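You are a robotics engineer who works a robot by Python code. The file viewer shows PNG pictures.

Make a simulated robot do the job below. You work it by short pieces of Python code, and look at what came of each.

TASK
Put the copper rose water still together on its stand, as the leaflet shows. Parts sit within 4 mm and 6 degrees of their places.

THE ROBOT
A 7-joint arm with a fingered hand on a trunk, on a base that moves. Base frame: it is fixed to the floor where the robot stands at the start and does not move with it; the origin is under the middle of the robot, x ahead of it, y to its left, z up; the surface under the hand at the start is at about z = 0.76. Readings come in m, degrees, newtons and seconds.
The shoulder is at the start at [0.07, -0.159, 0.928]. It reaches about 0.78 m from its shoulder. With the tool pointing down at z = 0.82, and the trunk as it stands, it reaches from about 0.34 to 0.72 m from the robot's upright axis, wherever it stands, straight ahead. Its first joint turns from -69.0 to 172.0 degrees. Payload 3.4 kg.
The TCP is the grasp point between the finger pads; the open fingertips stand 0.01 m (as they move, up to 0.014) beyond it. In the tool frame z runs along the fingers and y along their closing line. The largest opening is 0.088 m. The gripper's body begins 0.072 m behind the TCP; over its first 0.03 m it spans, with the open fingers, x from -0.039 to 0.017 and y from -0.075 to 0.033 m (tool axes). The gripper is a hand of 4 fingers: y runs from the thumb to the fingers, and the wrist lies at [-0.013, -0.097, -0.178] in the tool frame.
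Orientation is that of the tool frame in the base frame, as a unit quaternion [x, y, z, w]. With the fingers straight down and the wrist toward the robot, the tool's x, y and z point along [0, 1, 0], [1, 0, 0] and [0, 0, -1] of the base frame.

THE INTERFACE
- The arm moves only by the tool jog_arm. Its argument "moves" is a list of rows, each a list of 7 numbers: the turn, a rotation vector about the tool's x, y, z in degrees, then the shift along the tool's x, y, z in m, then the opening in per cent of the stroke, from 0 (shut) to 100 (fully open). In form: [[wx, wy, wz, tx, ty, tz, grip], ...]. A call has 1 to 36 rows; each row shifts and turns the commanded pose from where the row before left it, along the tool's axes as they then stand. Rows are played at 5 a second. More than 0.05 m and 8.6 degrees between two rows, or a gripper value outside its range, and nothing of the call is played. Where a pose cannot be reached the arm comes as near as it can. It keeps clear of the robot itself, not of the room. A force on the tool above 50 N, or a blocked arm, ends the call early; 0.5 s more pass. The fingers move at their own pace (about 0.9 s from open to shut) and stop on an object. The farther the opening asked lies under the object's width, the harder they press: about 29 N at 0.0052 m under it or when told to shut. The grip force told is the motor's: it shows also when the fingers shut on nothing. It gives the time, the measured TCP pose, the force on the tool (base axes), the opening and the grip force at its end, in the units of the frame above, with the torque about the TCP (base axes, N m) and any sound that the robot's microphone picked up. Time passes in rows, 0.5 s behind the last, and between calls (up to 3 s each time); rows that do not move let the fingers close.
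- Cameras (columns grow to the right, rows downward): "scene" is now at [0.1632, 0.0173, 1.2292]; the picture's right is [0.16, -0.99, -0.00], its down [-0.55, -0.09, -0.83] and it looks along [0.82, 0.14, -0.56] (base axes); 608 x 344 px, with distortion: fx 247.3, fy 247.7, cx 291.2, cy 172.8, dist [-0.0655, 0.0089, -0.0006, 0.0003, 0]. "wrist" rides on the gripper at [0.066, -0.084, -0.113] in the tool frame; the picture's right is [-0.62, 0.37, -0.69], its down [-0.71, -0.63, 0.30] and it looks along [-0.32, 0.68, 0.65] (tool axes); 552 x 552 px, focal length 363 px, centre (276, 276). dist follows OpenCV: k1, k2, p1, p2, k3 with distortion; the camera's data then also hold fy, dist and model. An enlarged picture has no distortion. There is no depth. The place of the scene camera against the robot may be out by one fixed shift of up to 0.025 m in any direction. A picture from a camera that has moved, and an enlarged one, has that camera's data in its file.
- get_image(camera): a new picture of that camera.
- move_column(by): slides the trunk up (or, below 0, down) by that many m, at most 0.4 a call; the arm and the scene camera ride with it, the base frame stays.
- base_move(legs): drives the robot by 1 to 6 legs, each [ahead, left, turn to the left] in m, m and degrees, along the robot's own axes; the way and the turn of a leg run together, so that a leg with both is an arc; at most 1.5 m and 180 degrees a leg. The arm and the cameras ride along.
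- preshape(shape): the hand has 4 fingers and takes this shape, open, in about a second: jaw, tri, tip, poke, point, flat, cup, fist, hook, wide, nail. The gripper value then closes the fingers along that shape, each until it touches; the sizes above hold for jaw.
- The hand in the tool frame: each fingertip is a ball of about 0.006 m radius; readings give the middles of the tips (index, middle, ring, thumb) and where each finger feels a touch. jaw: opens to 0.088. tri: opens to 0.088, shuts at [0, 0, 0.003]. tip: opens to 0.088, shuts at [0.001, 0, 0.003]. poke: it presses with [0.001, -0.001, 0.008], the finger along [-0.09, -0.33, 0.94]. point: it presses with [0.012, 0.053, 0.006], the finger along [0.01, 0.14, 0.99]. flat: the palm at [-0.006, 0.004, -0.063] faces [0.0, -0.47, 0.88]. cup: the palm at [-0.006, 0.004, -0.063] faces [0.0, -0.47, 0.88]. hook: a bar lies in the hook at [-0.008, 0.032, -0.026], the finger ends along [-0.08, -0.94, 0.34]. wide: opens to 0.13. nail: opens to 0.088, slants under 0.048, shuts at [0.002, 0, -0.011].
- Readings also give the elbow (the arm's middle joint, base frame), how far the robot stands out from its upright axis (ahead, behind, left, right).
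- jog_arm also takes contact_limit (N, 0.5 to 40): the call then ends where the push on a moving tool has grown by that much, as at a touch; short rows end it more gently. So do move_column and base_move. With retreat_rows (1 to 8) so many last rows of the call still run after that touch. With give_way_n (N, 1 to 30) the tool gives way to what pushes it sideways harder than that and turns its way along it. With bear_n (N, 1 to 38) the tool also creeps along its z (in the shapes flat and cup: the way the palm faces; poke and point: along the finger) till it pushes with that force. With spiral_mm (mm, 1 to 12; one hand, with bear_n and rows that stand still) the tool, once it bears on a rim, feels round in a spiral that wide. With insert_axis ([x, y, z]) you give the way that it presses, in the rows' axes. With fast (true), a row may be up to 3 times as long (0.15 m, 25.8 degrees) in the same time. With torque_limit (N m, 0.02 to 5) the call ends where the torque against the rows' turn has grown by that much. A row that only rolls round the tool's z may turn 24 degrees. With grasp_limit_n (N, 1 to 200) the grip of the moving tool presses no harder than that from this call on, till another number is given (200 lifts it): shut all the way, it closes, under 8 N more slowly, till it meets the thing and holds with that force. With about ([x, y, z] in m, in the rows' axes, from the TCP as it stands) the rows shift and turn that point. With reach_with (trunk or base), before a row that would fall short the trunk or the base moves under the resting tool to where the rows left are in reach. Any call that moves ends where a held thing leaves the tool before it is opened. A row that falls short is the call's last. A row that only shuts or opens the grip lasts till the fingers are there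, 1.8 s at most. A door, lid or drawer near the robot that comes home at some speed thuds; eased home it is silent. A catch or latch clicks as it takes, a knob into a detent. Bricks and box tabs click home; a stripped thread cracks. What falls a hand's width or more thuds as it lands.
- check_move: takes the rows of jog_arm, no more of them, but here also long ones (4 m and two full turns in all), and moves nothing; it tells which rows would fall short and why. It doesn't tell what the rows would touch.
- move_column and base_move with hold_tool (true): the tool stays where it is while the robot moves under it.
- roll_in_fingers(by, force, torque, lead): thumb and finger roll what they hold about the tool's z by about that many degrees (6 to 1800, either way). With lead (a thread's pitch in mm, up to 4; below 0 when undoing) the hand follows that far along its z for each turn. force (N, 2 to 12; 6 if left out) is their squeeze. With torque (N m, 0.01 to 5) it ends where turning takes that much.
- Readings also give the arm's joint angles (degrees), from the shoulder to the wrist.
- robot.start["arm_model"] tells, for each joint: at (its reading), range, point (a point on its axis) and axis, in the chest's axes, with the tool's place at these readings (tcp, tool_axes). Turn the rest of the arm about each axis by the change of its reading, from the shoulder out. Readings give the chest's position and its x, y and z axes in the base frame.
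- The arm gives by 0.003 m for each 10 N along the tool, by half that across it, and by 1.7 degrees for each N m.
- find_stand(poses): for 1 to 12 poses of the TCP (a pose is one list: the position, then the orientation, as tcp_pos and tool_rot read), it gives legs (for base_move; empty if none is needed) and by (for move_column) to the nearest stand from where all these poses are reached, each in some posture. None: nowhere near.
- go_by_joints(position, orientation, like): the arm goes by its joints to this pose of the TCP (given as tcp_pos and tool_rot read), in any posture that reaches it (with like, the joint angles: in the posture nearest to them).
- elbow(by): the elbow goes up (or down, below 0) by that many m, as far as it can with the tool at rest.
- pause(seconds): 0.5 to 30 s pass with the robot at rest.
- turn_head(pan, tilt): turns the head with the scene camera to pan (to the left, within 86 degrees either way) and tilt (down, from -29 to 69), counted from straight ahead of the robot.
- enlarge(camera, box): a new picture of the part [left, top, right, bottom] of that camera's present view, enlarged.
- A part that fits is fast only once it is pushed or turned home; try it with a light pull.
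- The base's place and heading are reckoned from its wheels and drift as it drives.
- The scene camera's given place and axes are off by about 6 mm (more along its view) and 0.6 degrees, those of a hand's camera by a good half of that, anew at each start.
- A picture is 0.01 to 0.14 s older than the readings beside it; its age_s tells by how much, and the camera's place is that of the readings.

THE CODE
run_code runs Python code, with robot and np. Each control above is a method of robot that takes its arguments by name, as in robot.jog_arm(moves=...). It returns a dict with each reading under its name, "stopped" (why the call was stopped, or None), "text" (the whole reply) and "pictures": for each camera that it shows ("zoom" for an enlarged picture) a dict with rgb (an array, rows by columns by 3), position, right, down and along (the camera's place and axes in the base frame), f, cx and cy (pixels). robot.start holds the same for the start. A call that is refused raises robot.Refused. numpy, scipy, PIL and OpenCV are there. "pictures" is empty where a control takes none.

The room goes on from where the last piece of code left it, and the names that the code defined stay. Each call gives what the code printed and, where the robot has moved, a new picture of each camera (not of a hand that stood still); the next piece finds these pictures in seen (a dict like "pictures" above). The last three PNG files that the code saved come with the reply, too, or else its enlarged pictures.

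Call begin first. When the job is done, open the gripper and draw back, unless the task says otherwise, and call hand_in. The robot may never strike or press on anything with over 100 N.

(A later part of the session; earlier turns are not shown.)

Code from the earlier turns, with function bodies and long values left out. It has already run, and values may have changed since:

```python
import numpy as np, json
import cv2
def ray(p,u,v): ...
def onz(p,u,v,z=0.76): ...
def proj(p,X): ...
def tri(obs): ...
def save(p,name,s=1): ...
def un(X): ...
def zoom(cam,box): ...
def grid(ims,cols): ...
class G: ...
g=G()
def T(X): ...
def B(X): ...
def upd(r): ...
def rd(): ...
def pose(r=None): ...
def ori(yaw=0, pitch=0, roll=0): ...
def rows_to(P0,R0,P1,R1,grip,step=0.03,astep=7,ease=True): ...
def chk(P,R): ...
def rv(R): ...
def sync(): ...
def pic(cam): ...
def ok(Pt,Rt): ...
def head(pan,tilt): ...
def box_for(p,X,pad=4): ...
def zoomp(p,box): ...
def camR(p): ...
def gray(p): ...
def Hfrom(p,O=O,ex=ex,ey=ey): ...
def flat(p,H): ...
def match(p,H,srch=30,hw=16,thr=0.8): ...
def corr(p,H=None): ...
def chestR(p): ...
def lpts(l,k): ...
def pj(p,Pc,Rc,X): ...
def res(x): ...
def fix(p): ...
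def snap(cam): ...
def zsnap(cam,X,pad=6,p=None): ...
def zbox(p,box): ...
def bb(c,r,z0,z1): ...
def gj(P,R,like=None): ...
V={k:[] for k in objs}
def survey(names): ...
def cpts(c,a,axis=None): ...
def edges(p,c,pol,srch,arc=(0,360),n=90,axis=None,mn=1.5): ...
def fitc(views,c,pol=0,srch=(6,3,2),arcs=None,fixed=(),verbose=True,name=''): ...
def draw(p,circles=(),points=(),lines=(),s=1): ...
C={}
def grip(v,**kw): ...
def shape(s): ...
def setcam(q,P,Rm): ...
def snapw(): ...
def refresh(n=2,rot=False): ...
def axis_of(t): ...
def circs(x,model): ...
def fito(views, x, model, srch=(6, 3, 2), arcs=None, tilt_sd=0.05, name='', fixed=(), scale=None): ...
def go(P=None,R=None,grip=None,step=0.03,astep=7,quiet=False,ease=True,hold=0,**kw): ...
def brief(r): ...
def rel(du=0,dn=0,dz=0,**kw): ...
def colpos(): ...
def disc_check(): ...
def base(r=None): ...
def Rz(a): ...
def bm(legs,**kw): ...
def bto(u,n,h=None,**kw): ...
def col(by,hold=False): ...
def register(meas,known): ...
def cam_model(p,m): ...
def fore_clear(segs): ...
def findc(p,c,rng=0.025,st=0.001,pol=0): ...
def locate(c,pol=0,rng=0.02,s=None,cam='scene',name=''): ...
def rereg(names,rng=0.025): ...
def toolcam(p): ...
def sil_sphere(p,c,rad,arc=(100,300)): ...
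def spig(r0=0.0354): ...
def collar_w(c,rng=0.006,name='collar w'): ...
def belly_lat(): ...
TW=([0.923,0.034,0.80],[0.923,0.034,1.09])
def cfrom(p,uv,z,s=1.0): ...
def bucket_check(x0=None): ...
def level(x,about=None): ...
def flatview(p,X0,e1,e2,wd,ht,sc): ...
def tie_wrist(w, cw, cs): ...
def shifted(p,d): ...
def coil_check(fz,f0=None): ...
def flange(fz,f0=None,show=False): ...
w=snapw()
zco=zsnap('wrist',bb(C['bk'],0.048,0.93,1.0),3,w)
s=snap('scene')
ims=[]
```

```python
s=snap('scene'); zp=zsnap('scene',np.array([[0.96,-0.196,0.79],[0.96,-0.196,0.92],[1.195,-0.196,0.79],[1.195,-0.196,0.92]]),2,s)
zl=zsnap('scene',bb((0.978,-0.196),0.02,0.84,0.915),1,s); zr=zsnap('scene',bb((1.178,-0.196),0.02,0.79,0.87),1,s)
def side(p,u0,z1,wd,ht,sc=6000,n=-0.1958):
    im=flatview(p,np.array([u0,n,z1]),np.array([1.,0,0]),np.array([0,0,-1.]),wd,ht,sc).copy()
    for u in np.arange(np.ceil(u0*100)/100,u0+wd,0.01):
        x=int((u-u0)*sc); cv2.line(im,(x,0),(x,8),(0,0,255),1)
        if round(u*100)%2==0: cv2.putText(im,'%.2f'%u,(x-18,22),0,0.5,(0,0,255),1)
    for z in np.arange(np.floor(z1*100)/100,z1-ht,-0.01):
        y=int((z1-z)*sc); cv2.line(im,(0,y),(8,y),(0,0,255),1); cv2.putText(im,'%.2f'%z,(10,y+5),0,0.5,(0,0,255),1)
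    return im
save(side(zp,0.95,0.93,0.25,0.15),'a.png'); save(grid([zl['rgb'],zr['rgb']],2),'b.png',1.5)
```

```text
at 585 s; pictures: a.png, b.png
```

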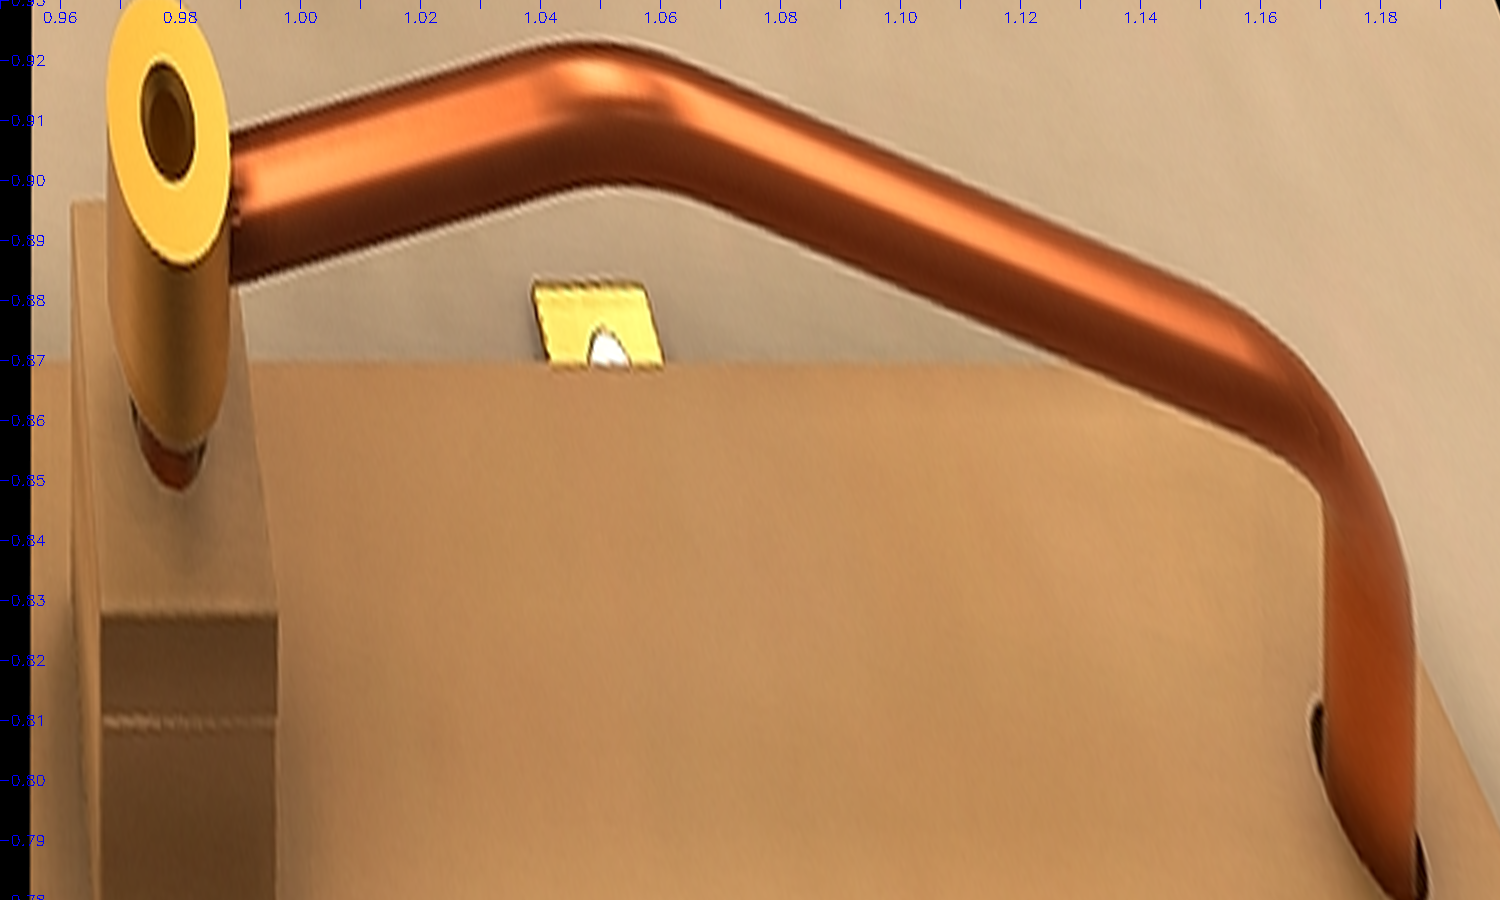

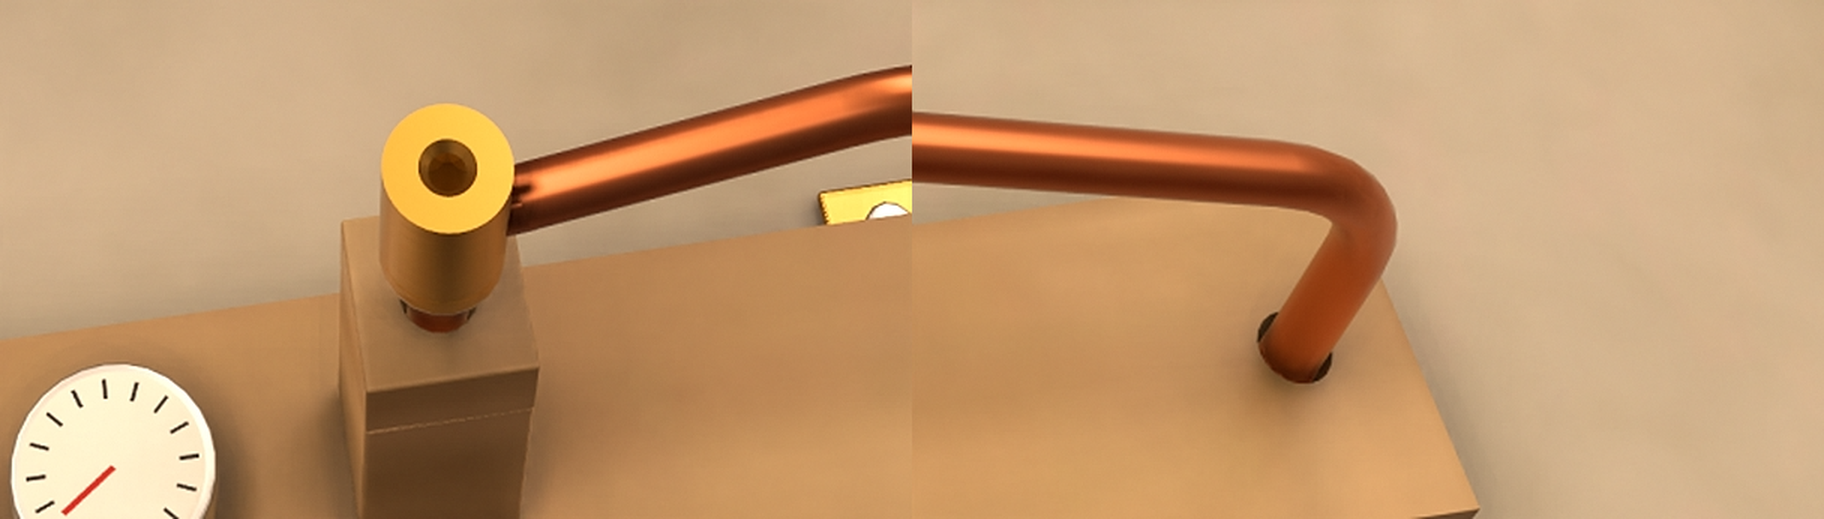

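```python
def bkpos():
    z=zsnap('scene',bb(C['bk'],0.05,0.96,0.96),1); return fitc([z],C['bk'],1,fixed=(2,3),name='bk')
Rn=ori(0,0,35)
print(ok([1.21,0.029,0.91],Rn),g.chk[:200])
go([1.24,0.0,1.03],Rn,grip=8,quiet=True)
r=go([1.205,0.029,0.91],Rn,step=0.012,contact_limit=3,hold=2); print(r['joint angles'],r['fingertips']); refresh(2); fore_clear([TW])
b0=bkpos(); save(zsnap('scene',bb((1.16,0.034),0.07,0.86,0.97),1),'a.png',1.6)
```

```text
True every row is in reach
fingertips at the last pose, as now bent (base frame): [[1.199, 0.295, 0.911], [1.211, 0.297, 0.904], [1.257, 0.272, 0.937], [1.215, 0.242, 0.908]]
  P [1.2036 0.0279 0.9098] z [-0.569  0.003 -0.822] F [0.03 0.29 0.05] Tq [-0.03  0.03  0.03] op 0.0074 gf 0.1 stop None {}
     err [-1.4 -1.1 -0.2  0.1 -0.3 -0.1]
[100.2, 72.2, 72.3, 82.3, 124.4, 40.4, -172.4] [[0.0071, 0.0085, 0.0037], [-0.007, 0.0093, 0.0038], [-0.0218, -0.0064, -0.0455], [0.0004, -0.0101, 0.0018]]
wrist [ 1.3154 -0.0696  1.0486] elbow [ 1.3427 -0.3609  1.0851] forearm axis clearance [np.float64(0.406)]
bk [1.1243 0.0342 0.9628 0.0454] n [85] med px 0.24
at 593 s; pictures: scene, wrist, a.png
```

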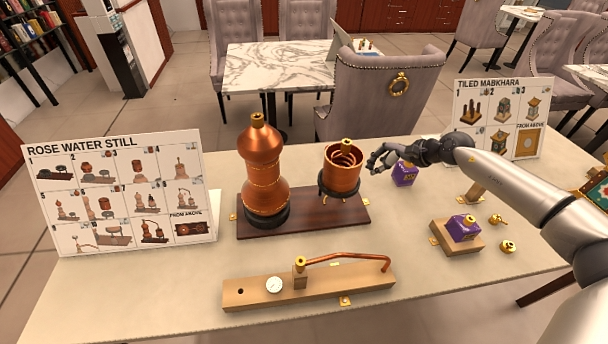

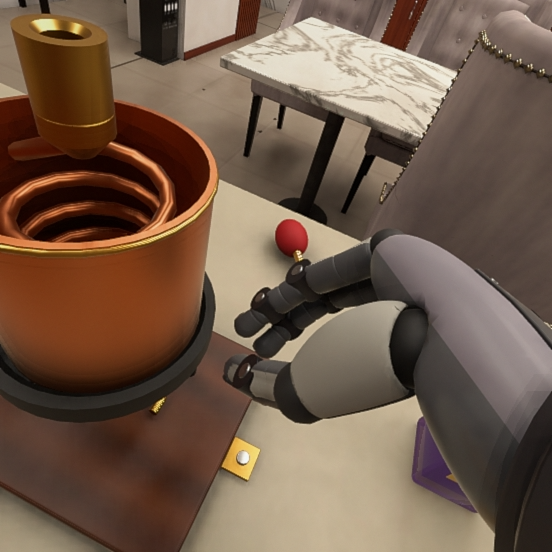

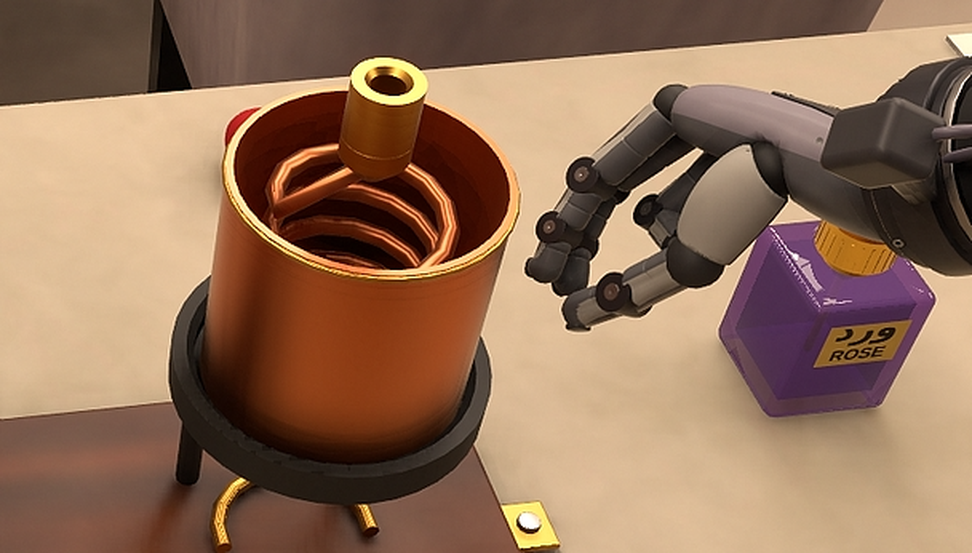

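```python
r=go([1.191,0.0258,0.91],step=0.003,contact_limit=2,hold=2)
for i in range(12):
    b=bkpos()
    if b[0]<1.1233: break
    r=rel(-0.001,0,0,hold=3,contact_limit=4)
    if r['stopped']: bkpos(); break
rel(0.012,0,0,step=0.004,hold=1,quiet=True); b=bkpos()
go([1.22,0.0,0.99],Rn,quiet=True)
s=snap('scene'); c,im=locate(C['ck'],0,0.005,s,name='ck'); C['ck']=c; C['bk']=b
```

```text
P [1.1923 0.026  0.9101] z [-0.569  0.004 -0.822] F [-0.29  0.44 -0.09] Tq [ 0.01  0.02 -0.04] op 0.0074 gf 0.1 stop None {}
     err [ 1.3  0.2  0.1  0.2 -0.3 -0. ]
bk [1.1243 0.0341 0.9628 0.0454] n [83] med px 0.24
  P [1.1921 0.0257 0.9103] z [-0.569  0.004 -0.822] F [-0.25 -0.13  0.09] Tq [-0.02 -0.02 -0.01] op 0.0074 gf 0.1 stop None {}
     err [ 2.1 -0.1  0.3  0.2 -0.3 -0. ]
bk [1.1244 0.0341 0.9628 0.0454] n [83] med px 0.24
  P [1.1912 0.0258 0.9101] z [-0.569  0.004 -0.822] F [-0.01  0.23  0.04] Tq [-0.    0.04 -0.02] op 0.0074 gf 0.1 stop None {}
     err [ 2.2 -0.   0.1  0.2 -0.3 -0. ]
bk [1.1243 0.0341 0.9628 0.0454] n [83] med px 0.25
  P [1.1895 0.0261 0.9103] z [-0.569  0.004 -0.822] F [ 0.11  0.13 -0.09] Tq [-0.01 -0.01  0.  ] op 0.0074 gf 0.0 stop None {}
     err [ 1.5  0.3  0.3  0.2 -0.3 -0. ]
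bk [1.1243 0.0341 0.9628 0.0454] n [82] med px 0.23
  P [1.1877 0.0253 0.9098] z [-0.569  0.004 -0.822] F [ 0.31 -0.23  0.28] Tq [-0.03  0.02  0.  ] op 0.0074 gf 0.1 stop None {}
     err [ 0.7 -0.5 -0.2  0.2 -0.3 -0. ]
bk [1.1243 0.0341 0.9628 0.0454] n [83] med px 0.24
  P [1.1868 0.0255 0.9094] z [-0.569  0.004 -0.822] F [-0.37 -0.09 -0.3 ] Tq [0.02 0.01 0.02] op 0.0074 gf 0.1 stop None {}
     err [ 0.8 -0.3 -0.6  0.2 -0.3 -0. ]
bk [1.1243 0.0341 0.9628 0.0454] n [83] med px 0.25
  P [1.1858 0.0258 0.9095] z [-0.569  0.004 -0.822] F [-0.07  0.2   0.09] Tq [ 0.02 -0.01  0.03] op 0.0074 gf 0.1 stop None {}
     err [ 0.8 -0.  -0.5  0.2 -0.3 -0. ]
bk [1.1244 0.0341 0.9628 0.0454] n [83] med px 0.24
  P [1.1848 0.0268 0.9101] z [-0.569  0.004 -0.822] F [0.49 0.37 0.1 ] Tq [ 0.   -0.03 -0.01] op 0.0074 gf 0.0 stop None {}
     err [ 0.8  1.   0.1  0.2 -0.3 -0. ]
bk [1.1243 0.034  0.9628 0.0454] n [83] med px 0.25
  P [1.1849 0.0251 0.9104] z [-0.569  0.004 -0.822] F [1.22 0.35 0.16] Tq [-0.02 -0.03 -0.03] op 0.0079 gf 0.1 stop None {}
     err [ 1.9 -0.7  0.4  0.2 -0.3 -0. ]
bk [1.1234 0.0339 0.9628 0.0454] n [84] med px 0.24
  P [1.1816 0.0262 0.9096] z [-0.569  0.004 -0.822] F [ 0.8  -0.05  0.29] Tq [ 0.02 -0.01  0.02] op 0.0081 gf 0.2 stop None {}
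     err [-0.4  0.4 -0.4  0.2 -0.3 -0. ]
bk [1.1244 0.0343 0.9628 0.0454] n [43] med px 0.64
  P [1.1813 0.0262 0.9094] z [-0.569  0.004 -0.822] F [ 1.14  0.19 -0.04] Tq [-0.   -0.02 -0.01] op 0.008 gf 0.1 stop None {}
     err [ 0.3  0.4 -0.6  0.2 -0.3 -0. ]
bk [1.1236 0.0343 0.9628 0.0454] n [40] med px 0.58
  P [1.1814 0.0256 0.9108] z [-0.569  0.004 -0.822] F [1.68 0.2  0.29] Tq [ 0.03 -0.02 -0.03] op 0.007 gf 0.1 stop None {}
     err [ 1.4 -0.2  0.8  0.2 -0.3 -0. ]
bk [1.123  0.0338 0.9628 0.0454] n [40] med px 0.75
bk [1.123  0.0337 0.9628 0.0454] n [33] med px 0.53
ck [1.1207 0.0343 1.0015 0.012 ] n [90] med px 0.24
at 610 s; pictures: scene, wrist, 799_zoom.png, 802_zoom.png, 803_zoom.png
```

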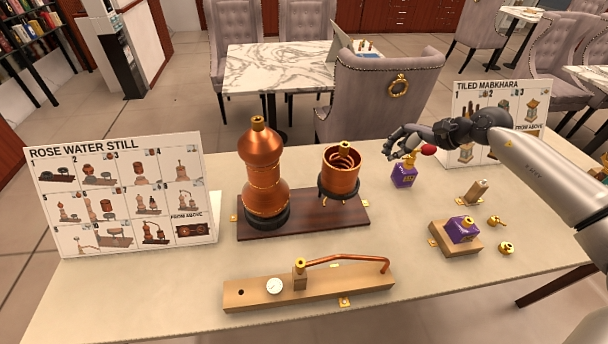

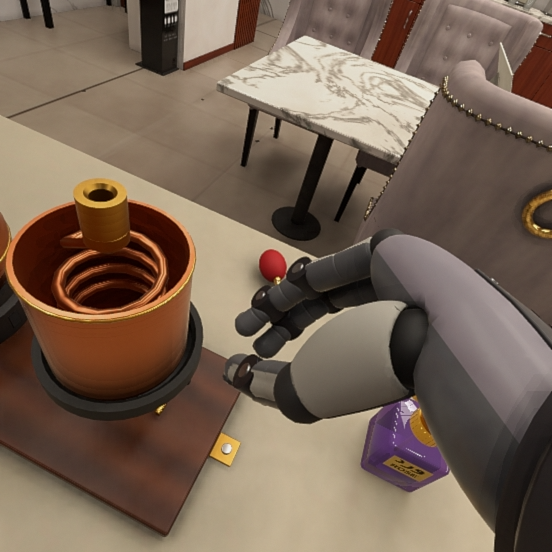

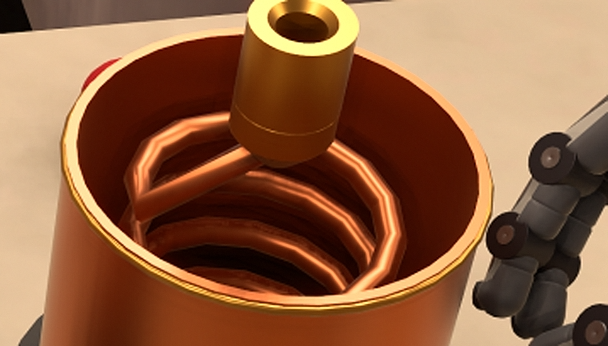

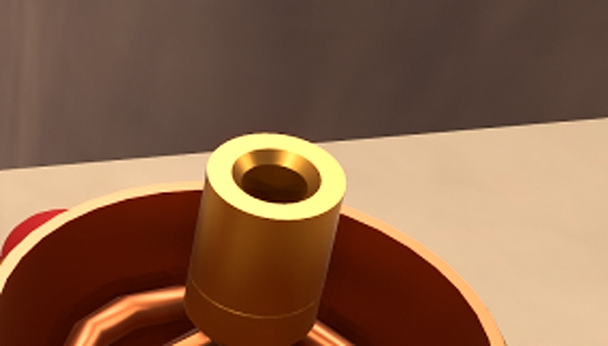

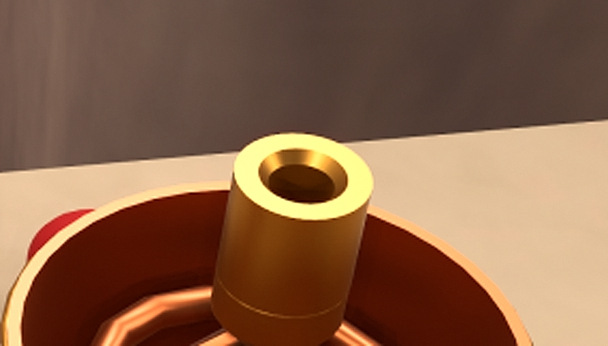

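```python
def ckpos(rng=0.005):
    c,im=locate(C['ck'],0,rng,None,name='ck'); g.im=im; return c
go([1.20,-0.07,1.07],ori(10),quiet=True)
go([1.052,-0.04,1.07],ori(10),quiet=True)
go([1.048,0.025,1.02],ori(10),quiet=True,step=0.015,contact_limit=3)
r=go([1.048,0.025,0.956],step=0.01,contact_limit=3,hold=2); refresh(2); print(r['joint angles']); fore_clear([TW])
c=ckpos(); save(grid([g.im,zsnap('scene',bb((1.08,0.034),0.07,0.9,1.02),1)['rgb']],2),'a.png',1.5)
```

```text
P [1.0489 0.027  0.9565] z [-0.002 -0.002 -1.   ] F [ 0.1  -0.39 -0.33] Tq [-0.02 -0.02  0.03] op 0.0087 gf 0.1 stop None {}
     err [ 0.9  2.   0.5 -0.1  0.1 -0.5]
[111.2, 49.2, 70.5, 98.6, 76.7, 57.5, -132.2]
wrist [ 1.078  -0.0662  1.1346] elbow [ 1.2776 -0.28    1.1521] forearm axis clearance [np.float64(0.19)]
ck [1.1211 0.0341 1.0015 0.012 ] n [38] med px 0.59
at 621 s; pictures: scene, wrist, a.png
```

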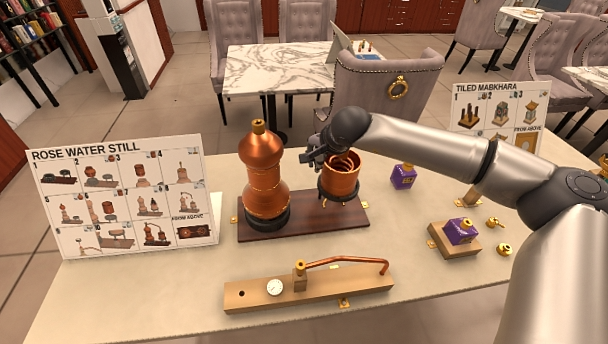

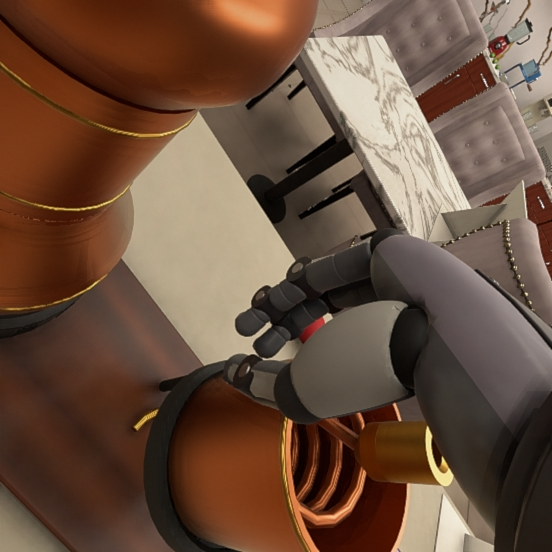

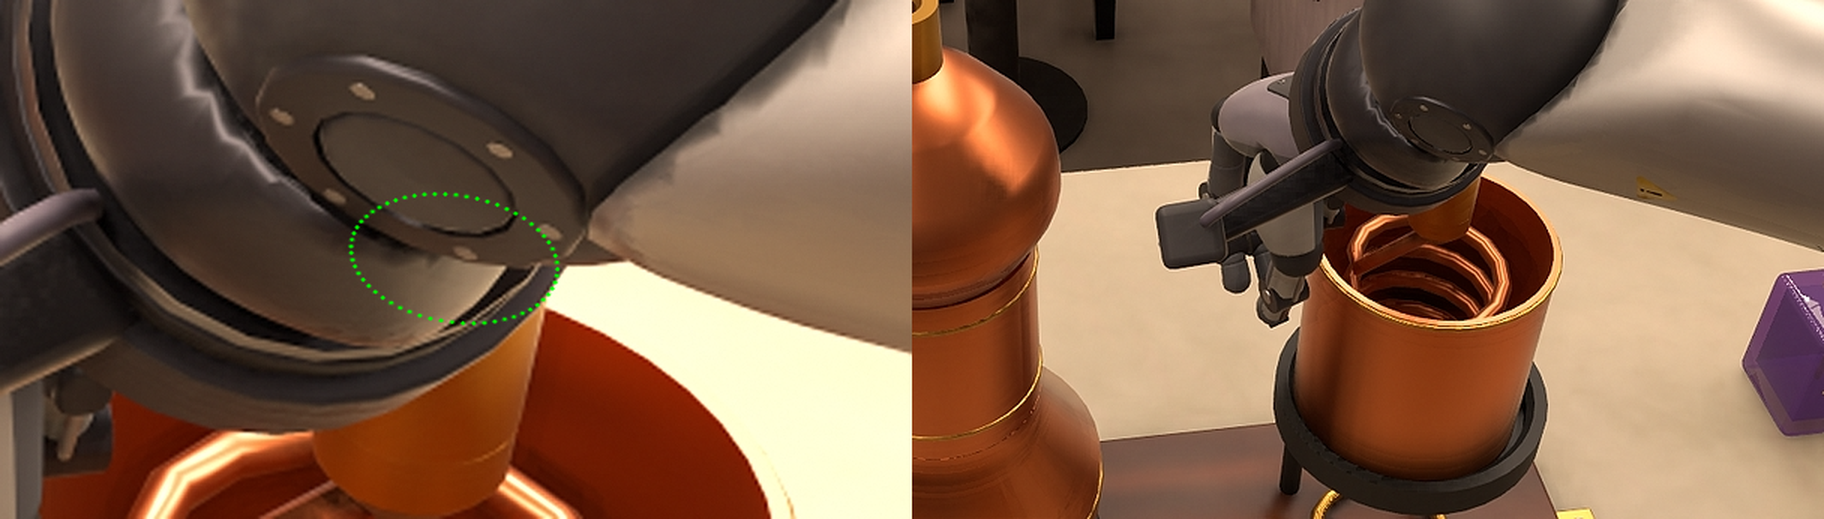

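```python
def bkpos(b0):
    z=zsnap('scene',bb(C['bk'],0.055,0.96,0.96),1); g.z=z; return fitc([z],b0,1,fixed=(2,3),name='bk',arcs=[(200,400)],srch=(12,6,3,2))
b=bkpos([1.1207,0.0338,0.9628,0.0454]); save(draw(g.z,[b]),'a.png'); bstart=b.copy()
r=go([1.054,0.025,0.956],step=0.002,contact_limit=2,hold=2)
for i in range(12):
    b=bkpos(b)
    if b[0]>1.1220: break
    r=rel(0.001,0,0,hold=3,contact_limit=4)
    if r['stopped']: b=bkpos(b); break
rel(-0.008,0,0,step=0.004,hold=1,quiet=True); b=bkpos(b); C['bk']=b
```

```text
bk [1.1205 0.0334 0.9628 0.0454] n [89] med px 0.03
  P [1.0547 0.0251 0.9566] z [-0.002 -0.002 -1.   ] F [-0.19 -0.09  0.46] Tq [0.03 0.   0.  ] op 0.0087 gf 0.1 stop None {}
     err [ 0.7  0.1  0.6 -0.1  0.1 -0.5]
bk [1.1205 0.0334 0.9628 0.0454] n [89] med px 0.01
  P [1.0535 0.0235 0.9561] z [-0.002 -0.002 -1.   ] F [ 0.26 -0.28  0.05] Tq [ 0.01 -0.   -0.01] op 0.0087 gf 0.1 stop None {}
     err [-1.5 -1.5  0.1 -0.1  0.1 -0.5]
bk [1.1205 0.0334 0.9628 0.0454] n [90] med px 0.23
  P [1.0535 0.0235 0.956 ] z [-0.002 -0.002 -1.   ] F [-0.28 -0.17 -0.04] Tq [ 0.01  0.03 -0.03] op 0.0087 gf 0.1 stop None {}
     err [-2.5 -1.5 -0.  -0.1  0.1 -0.5]
bk [1.1206 0.0334 0.9628 0.0454] n [90] med px 0.24
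  P [1.0568 0.0244 0.9564] z [-0.002 -0.002 -1.   ] F [0.03 0.12 0.24] Tq [ 0.03 -0.01  0.01] op 0.0087 gf 0.1 stop None {}
     err [-0.2 -0.6  0.4 -0.1  0.1 -0.5]
bk [1.1205 0.0334 0.9628 0.0454] n [89] med px 0.01
  P [1.0576 0.0245 0.9568] z [-0.002 -0.002 -1.   ] F [0.08 0.25 0.26] Tq [-0.01 -0.03 -0.03] op 0.0087 gf 0.2 stop None {}
     err [-0.4 -0.5  0.8 -0.1  0.1 -0.5]
bk [1.1205 0.0334 0.9628 0.0454] n [89] med px 0.01
  P [1.0587 0.0236 0.9574] z [-0.002 -0.002 -1.   ] F [ 0.11  0.27 -0.33] Tq [-0.04  0.01  0.  ] op 0.0087 gf 0.0 stop None {}
     err [-0.3 -1.4  1.4 -0.1  0.1 -0.4]
bk [1.1205 0.0334 0.9628 0.0454] n [89] med px 0.01
  P [1.0588 0.0237 0.9574] z [-0.002 -0.002 -1.   ] F [0.22 0.23 0.53] Tq [-0.06  0.03 -0.02] op 0.0087 gf 0.0 stop None {}
     err [-1.2 -1.3  1.4 -0.1  0.1 -0.5]
bk [1.1205 0.0334 0.9628 0.0454] n [89] med px 0.02
  P [1.061  0.0238 0.9558] z [-0.002 -0.002 -1.   ] F [-0.63  0.06  0.54] Tq [ 0.03 -0.01  0.02] op 0.0088 gf 0.1 stop None {}
     err [ 0.  -1.2 -0.2 -0.1  0.1 -0.4]
bk [1.1205 0.0335 0.9628 0.0454] n [88] med px 0.25
  P [1.0617 0.0232 0.9554] z [-0.002 -0.002 -1.   ] F [-1.48  0.11  0.03] Tq [-0.03 -0.    0.03] op 0.0094 gf 0.1 stop None {}
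     err [-0.3 -1.8 -0.6 -0.1  0.1 -0.4]
bk [1.1225 0.0334 0.9628 0.0454] n [89] med px 0.02
bk [1.1225 0.0335 0.9628 0.0454] n [90] med px 0.01
at 633 s; pictures: scene, wrist, a.png
```

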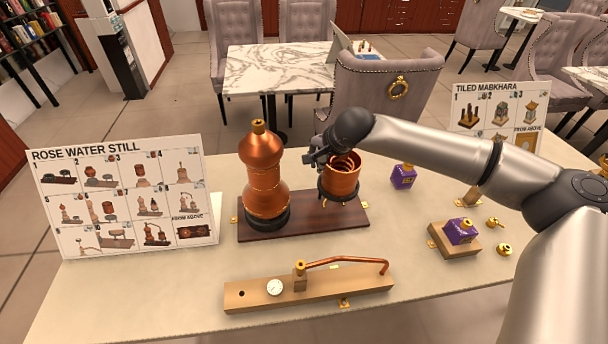

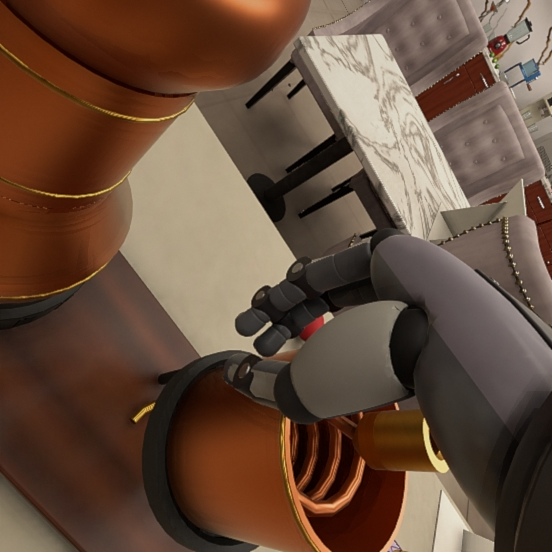

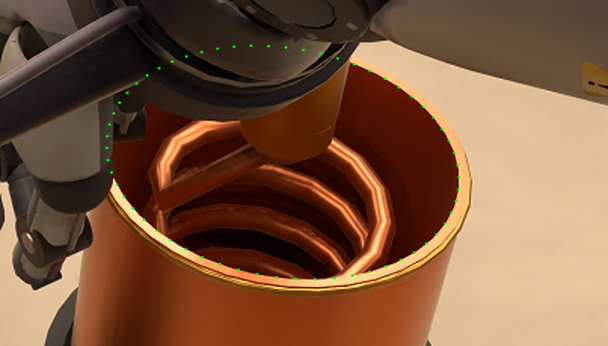

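```python
go([1.05,0.02,1.06],quiet=True,step=0.015,contact_limit=3)
go([1.06,-0.10,1.08],ori(0),quiet=True,grip=45)
print(ok([1.054,-0.196,0.91],ori(0)),g.chk[:200])
r=go([1.054,-0.196,0.96],ori(0),hold=2); refresh(2,True); print(r['joint angles'])
w=snapw(); s=snap('scene')
C['ck'][0]=1.1226; c=ckpos(); C['ck']=c
k,zk=collar_w(C['pipeL'],0.005,'pipe head w')
zpw=zsnap('wrist',np.array([[1.02,-0.196,0.89],[1.09,-0.196,0.89],[1.02,-0.196,0.925],[1.09,-0.196,0.925]]),10,w)
save(grid([side(p,1.01,0.935,0.09,0.05,9000) for p in (V['pipeL'][0],V['pipeL'][1],zp,zpw)],2),'a.png')
```

```text
False would fall short: row 3, 4 (row 3: joint 4 at its end (1 is at the shoulder); short by 0.022 m and 0.0 degrees; the last pose is in reach with the trunk moved by -0.15 m; with reach_with the robot loo
  resync; err [ 3.6 25.4 37.3 -0.2 -0.1 -0.3]
t: 641.2
tcp_pos: [1.0982, 0.0463, 0.9973]
tool_rot: [-0.088, 0.996, -0.002, 0.001]
force: [0.1, -0.6, 0.0]
ft_torque: [-0.02, 0.01, 0.01]
opening: 0.0393
grasp_force: 0.1
shape: tri
fingertips: [[0.0072, 0.0249, 0.0031], [-0.0071, 0.0258, 0.0035], [-0.0218, -0.0064, -0.0455], [0.0002, -0.0266, 0.0023]]
joint angles: [129.6, 70.4, 71.5, 144.0, 77.2, 81.4, -103.7]
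elbow: [1.4121, -0.1052, 1.159]
out of reach, approached as far as the arm can: row 6 (row 6: joint 4 at its end (1 is at the shoulder); short by 0.021 m and 0.0 degrees)
joints allow a turn about the tool's z of: [300.0, -40.0]
trunk travel left (down, up): [-0.712, 0.128]
robot x, y, heading: [1.0464, -0.353, 102.6]
stands out: [0.436, 0.259, 0.257, 0.477]
chest position: [1.0479, -0.3558, 1.0894]
chest axes: [[-0.2148, 0.9767, -0.0002], [-0.9767, -0.2148, 0.0014], [0.0013, 0.0005, 1.0]]
head pan, tilt: [-10.1, 45.0]
  P [ 1.0576 -0.1706  0.9973] z [ 0.002 -0.004 -1.   ] F [-0.01 -0.61  0.  ] Tq [-0.02  0.01  0.01] op 0.0393 gf 0.1 stop None {'out of reach, approached as far as the arm can': 'row 6 (row 6: joint 4 at its end (1 is at the shoulder); short by 0.021 m and 0.0 degrees)'}
     err [ 3.6 25.4 37.3 -0.2 -0.1 -0.3]
[129.6, 70.4, 71.5, 144.0, 77.2, 81.4, -103.7]
ck [1.1226 0.0344 1.0015 0.012 ] n [89] med px 0.25
pipe head w [ 0.9782 -0.1969  0.9095  0.01  ] n [42] med px 0.01
at 641 s; pictures: scene, wrist, a.png
```

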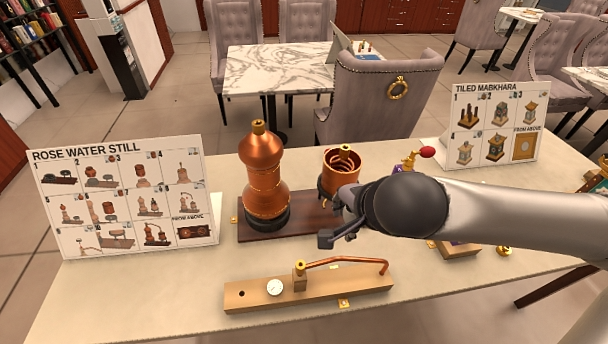

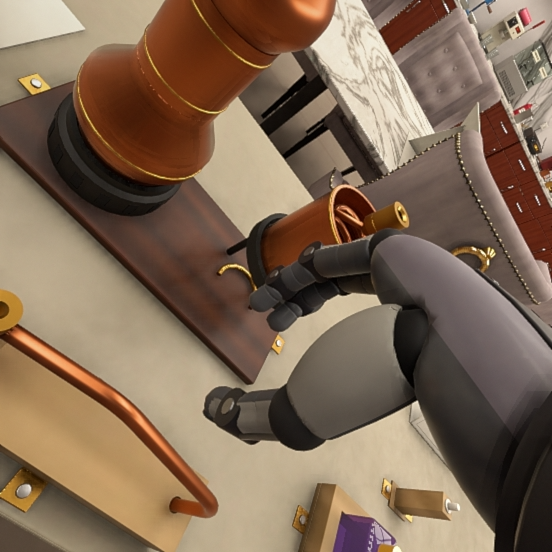

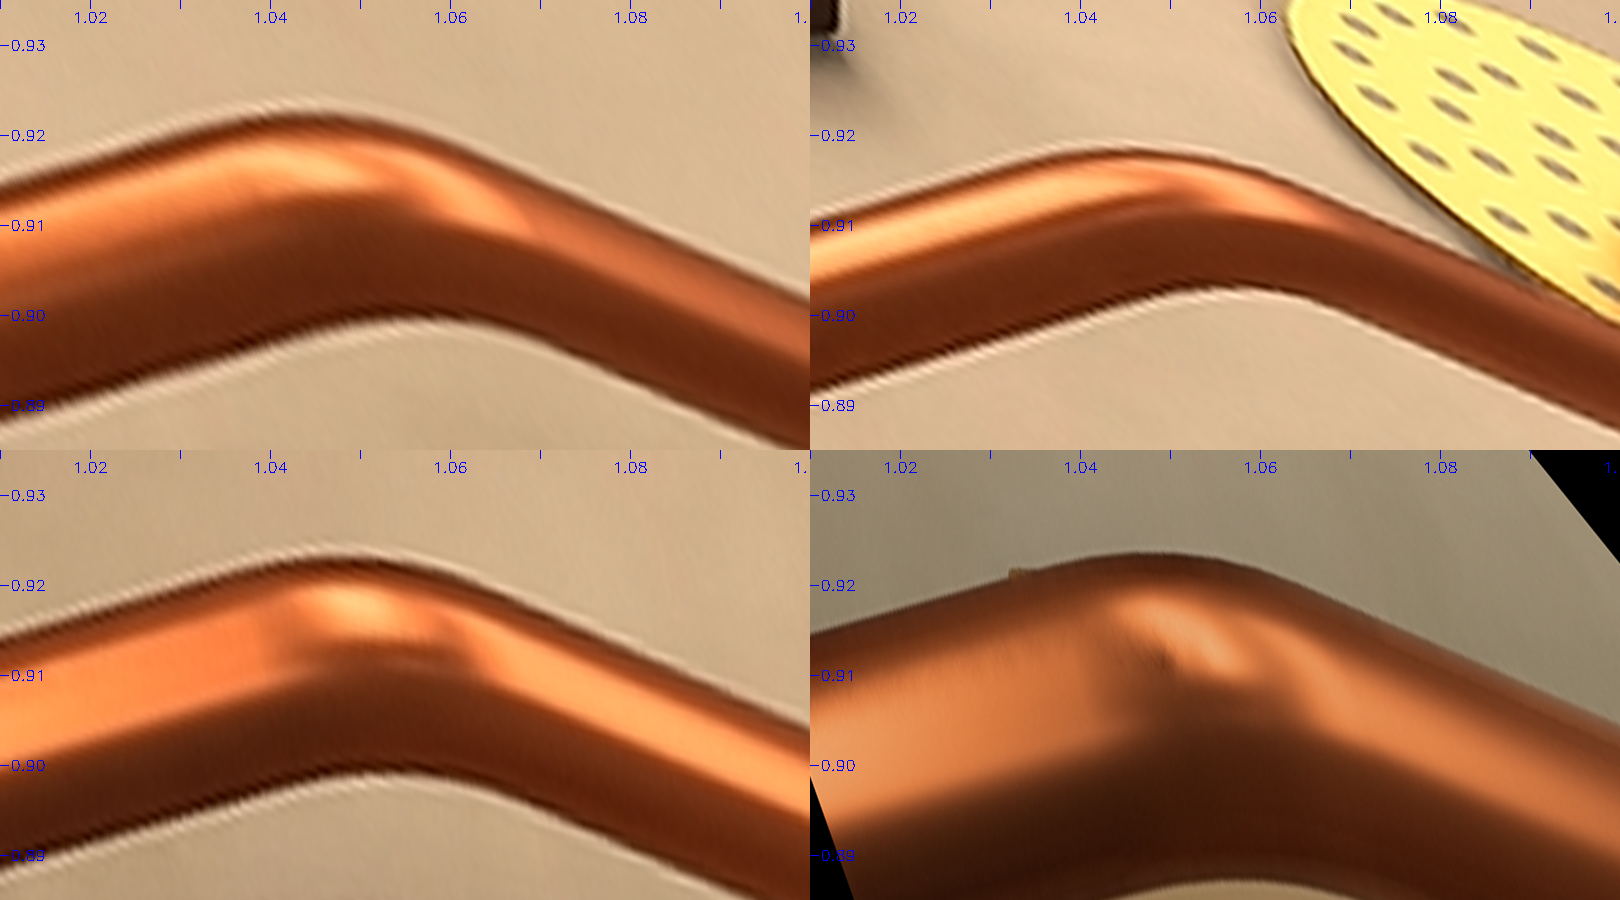

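```python
sync(); go([1.06,-0.12,1.04],ori(0),quiet=True)
r=bto(0.85,-0.605,90)
go([1.20,-0.12,1.10],ori(-5),quiet=True)
head(-15,47)
rereg(['ck','thermo','head'],0.02); print(base())
print(ok([1.054,-0.196,0.91],ori(0)),g.chk[:200])
go([1.054,-0.196,1.0],ori(0),quiet=True)
r=go([1.054,-0.196,0.945],ori(0),hold=3); refresh(2,True); print(r['joint angles'])
w=snapw()
k,zk=collar_w(C['pipeL'],0.004,'pipe head w')
zpw=zsnap('wrist',np.array([[1.02,-0.196,0.89],[1.09,-0.196,0.89],[1.02,-0.196,0.925],[1.09,-0.196,0.925]]),10,w)
top=flatview(zpw,np.array([1.02,-0.176,0.9100]),np.array([1.,0,0]),np.array([0,-1.,0]),0.07,0.04,12000).copy(); cv2.line(top,(0,240),(840,240),(0,255,0),1); cv2.line(top,(384,0),(384,480),(0,255,0),1)
save(top,'a.png'); save(draw(zk,[k]),'b.png')
```

```text
base [ 0.8474 -0.6071 89.8616] stop None err [-0.7  4.7  0.6  0.1 -0.   0.2] [0.487, 0.252, 0.261, 0.466]
ck [1.1234 0.0354 1.0015 0.012 ] n [90] med px 0.24
thermo [ 0.9236 -0.1945  0.8098  0.0174] n [90] med px 0.27
head [0.923  0.0346 1.0884 0.0131] n [90] med px 0.23
reg ang -0.04 shift at mean [-0.0008 -0.0009] res mm [[0.0, -0.0001], [0.0001, 0.0], [-0.0001, 0.0001]]
[ 0.8462 -0.6079 89.8226]
True every row is in reach
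fingertips at the last pose, as now bent (base frame): [[1.087, 0.051, 0.907], [1.101, 0.055, 0.907], [1.12, 0.026, 0.956], [1.104, 0.001, 0.907]]
  resync; err [ 0.6  7.8  0.2  0.3 -0.1  0.2]
t: 652.3
tcp_pos: [1.0991, 0.0295, 0.9452]
tool_rot: [-0.093, 0.996, 0.003, 0.001]
force: [0.0, -0.1, 0.1]
mean force: [0.11, -0.02, 0.09]
ft_torque: [-0.02, -0.01, 0.02]
opening: 0.0393
grasp_force: 0.0
shape: tri
fingertips: [[0.0072, 0.0249, 0.0031], [-0.0071, 0.0258, 0.0035], [-0.0218, -0.0064, -0.0455], [0.0002, -0.0266, 0.0023]]
joint angles: [125.5, 83.5, 61.8, 137.7, 66.7, 70.6, -122.1]
elbow: [1.3735, -0.2202, 1.1103]
joints allow a turn about the tool's z of: [310.0, -30.0]
trunk travel left (down, up): [-0.71, 0.13]
robot x, y, heading: [0.9705, -0.4211, 100.3]
stands out: [0.474, 0.252, 0.261, 0.502]
chest position: [0.9723, -0.4192, 1.0858]
chest axes: [[-0.1777, 0.9841, -0.0002], [-0.9841, -0.1777, 0.0015], [0.0015, 0.0004, 1.0]]
head pan, tilt: [-14.9, 47.1]
  P [ 1.0546 -0.1882  0.9452] z [ 0.003  0.006 -1.   ] F [ 0.1  -0.04  0.09] Tq [-0.02 -0.01  0.02] op 0.0393 gf 0.0 stop None {}
     err [ 0.6  7.8  0.2  0.3 -0.1  0.2]
[125.5, 83.5, 61.8, 137.7, 66.7, 70.6, -122.1]
pipe head w [ 0.9777 -0.1953  0.9095  0.01  ] n [89] med px 0.47
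at 652 s; pictures: scene, wrist, reg.png, a.png, b.png
```

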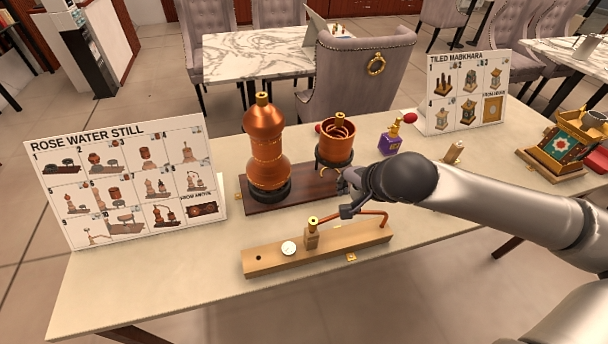

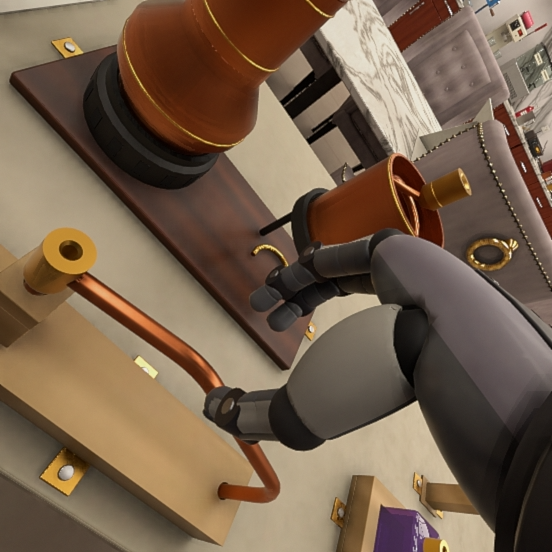

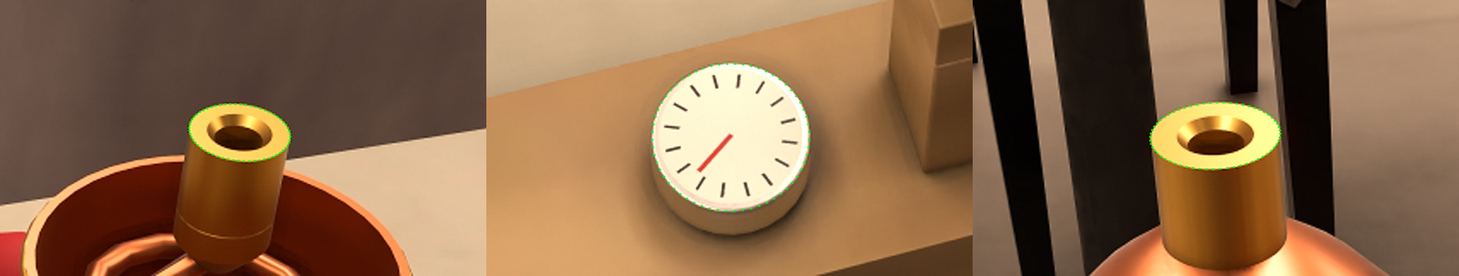

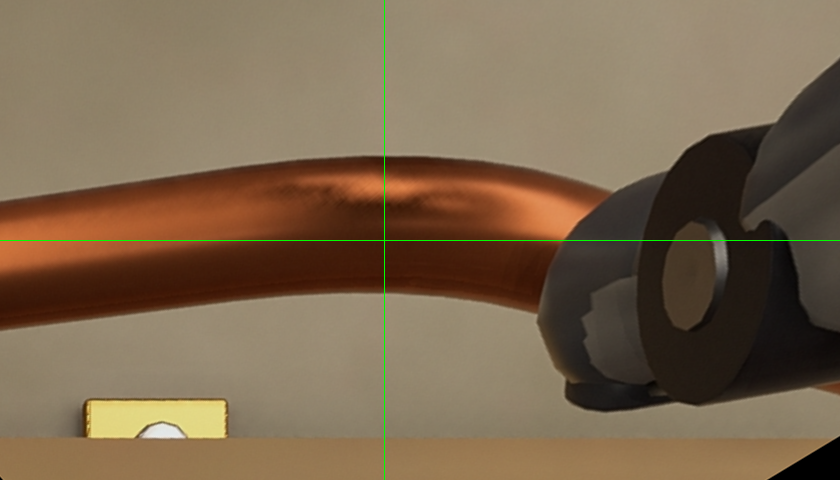

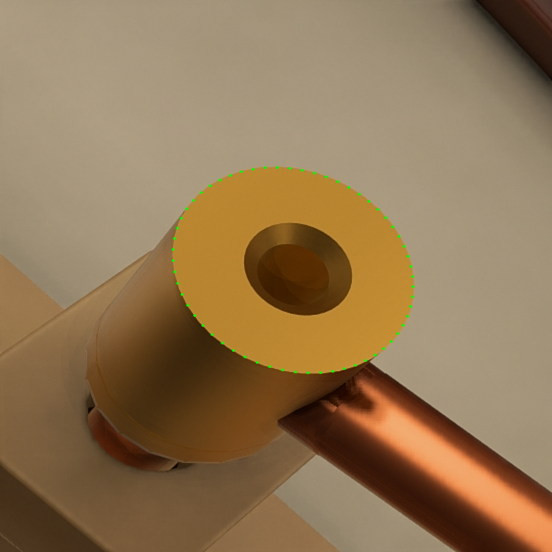

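```python
go([1.054,-0.1953,0.935],ori(0),quiet=True,grip=36,hold=2)
r=go([1.054,-0.1953,0.911],step=0.005,contact_limit=3,hold=3)
pi_w0=snapw(); pi_cmd=g.cmd; k0,zk0=collar_w(C['pipeL'],0.004,'pipe head w')
if not r['stopped']:
    r=grip(0,grasp_limit_n=7); r=grip(0,grasp_limit_n=14); r=rd(); r=rd(); brief(r); print(r['fingertips'],r.get('touch'))
    w1=snapw(); k1,zk1=collar_w(C['pipeL'],0.004,'pipe head w')
    save(grid([pi_w0['rgb'],w1['rgb']],2),'a.png',1.4); save(zbox(w1,[190,280,320,420]),'b.png',1.3)
```

```text
P [ 1.0518 -0.1968  0.9106] z [ 0.002 -0.002 -1.   ] F [0.01 0.16 0.09] Tq [0.01 0.01 0.  ] op 0.0307 gf 0.1 stop None {}
     err [-2.2 -1.5 -0.4 -0.1 -0.1  0.1]
pipe head w [ 0.9794 -0.1948  0.9095  0.01  ] n [89] med px 0.89
  P [ 1.0519 -0.1967  0.9104] z [-0.    -0.002 -1.   ] F [0.25 0.03 0.18] Tq [ 0.01  0.05 -0.02] op 0.0 gf 13.6 stop None {}
[[0.006, 0.0024, 0.0033], [-0.0055, -0.0011, 0.0025], [-0.0208, -0.0038, -0.0547], [0.0017, -0.0024, 0.0008]] [[0.006, 0.0067, -0.0099], None, None, None]
pipe head w [ 0.9814 -0.1999  0.9095  0.01  ] n [20] med px 0.85
at 659 s; pictures: scene, wrist, a.png, b.png
```

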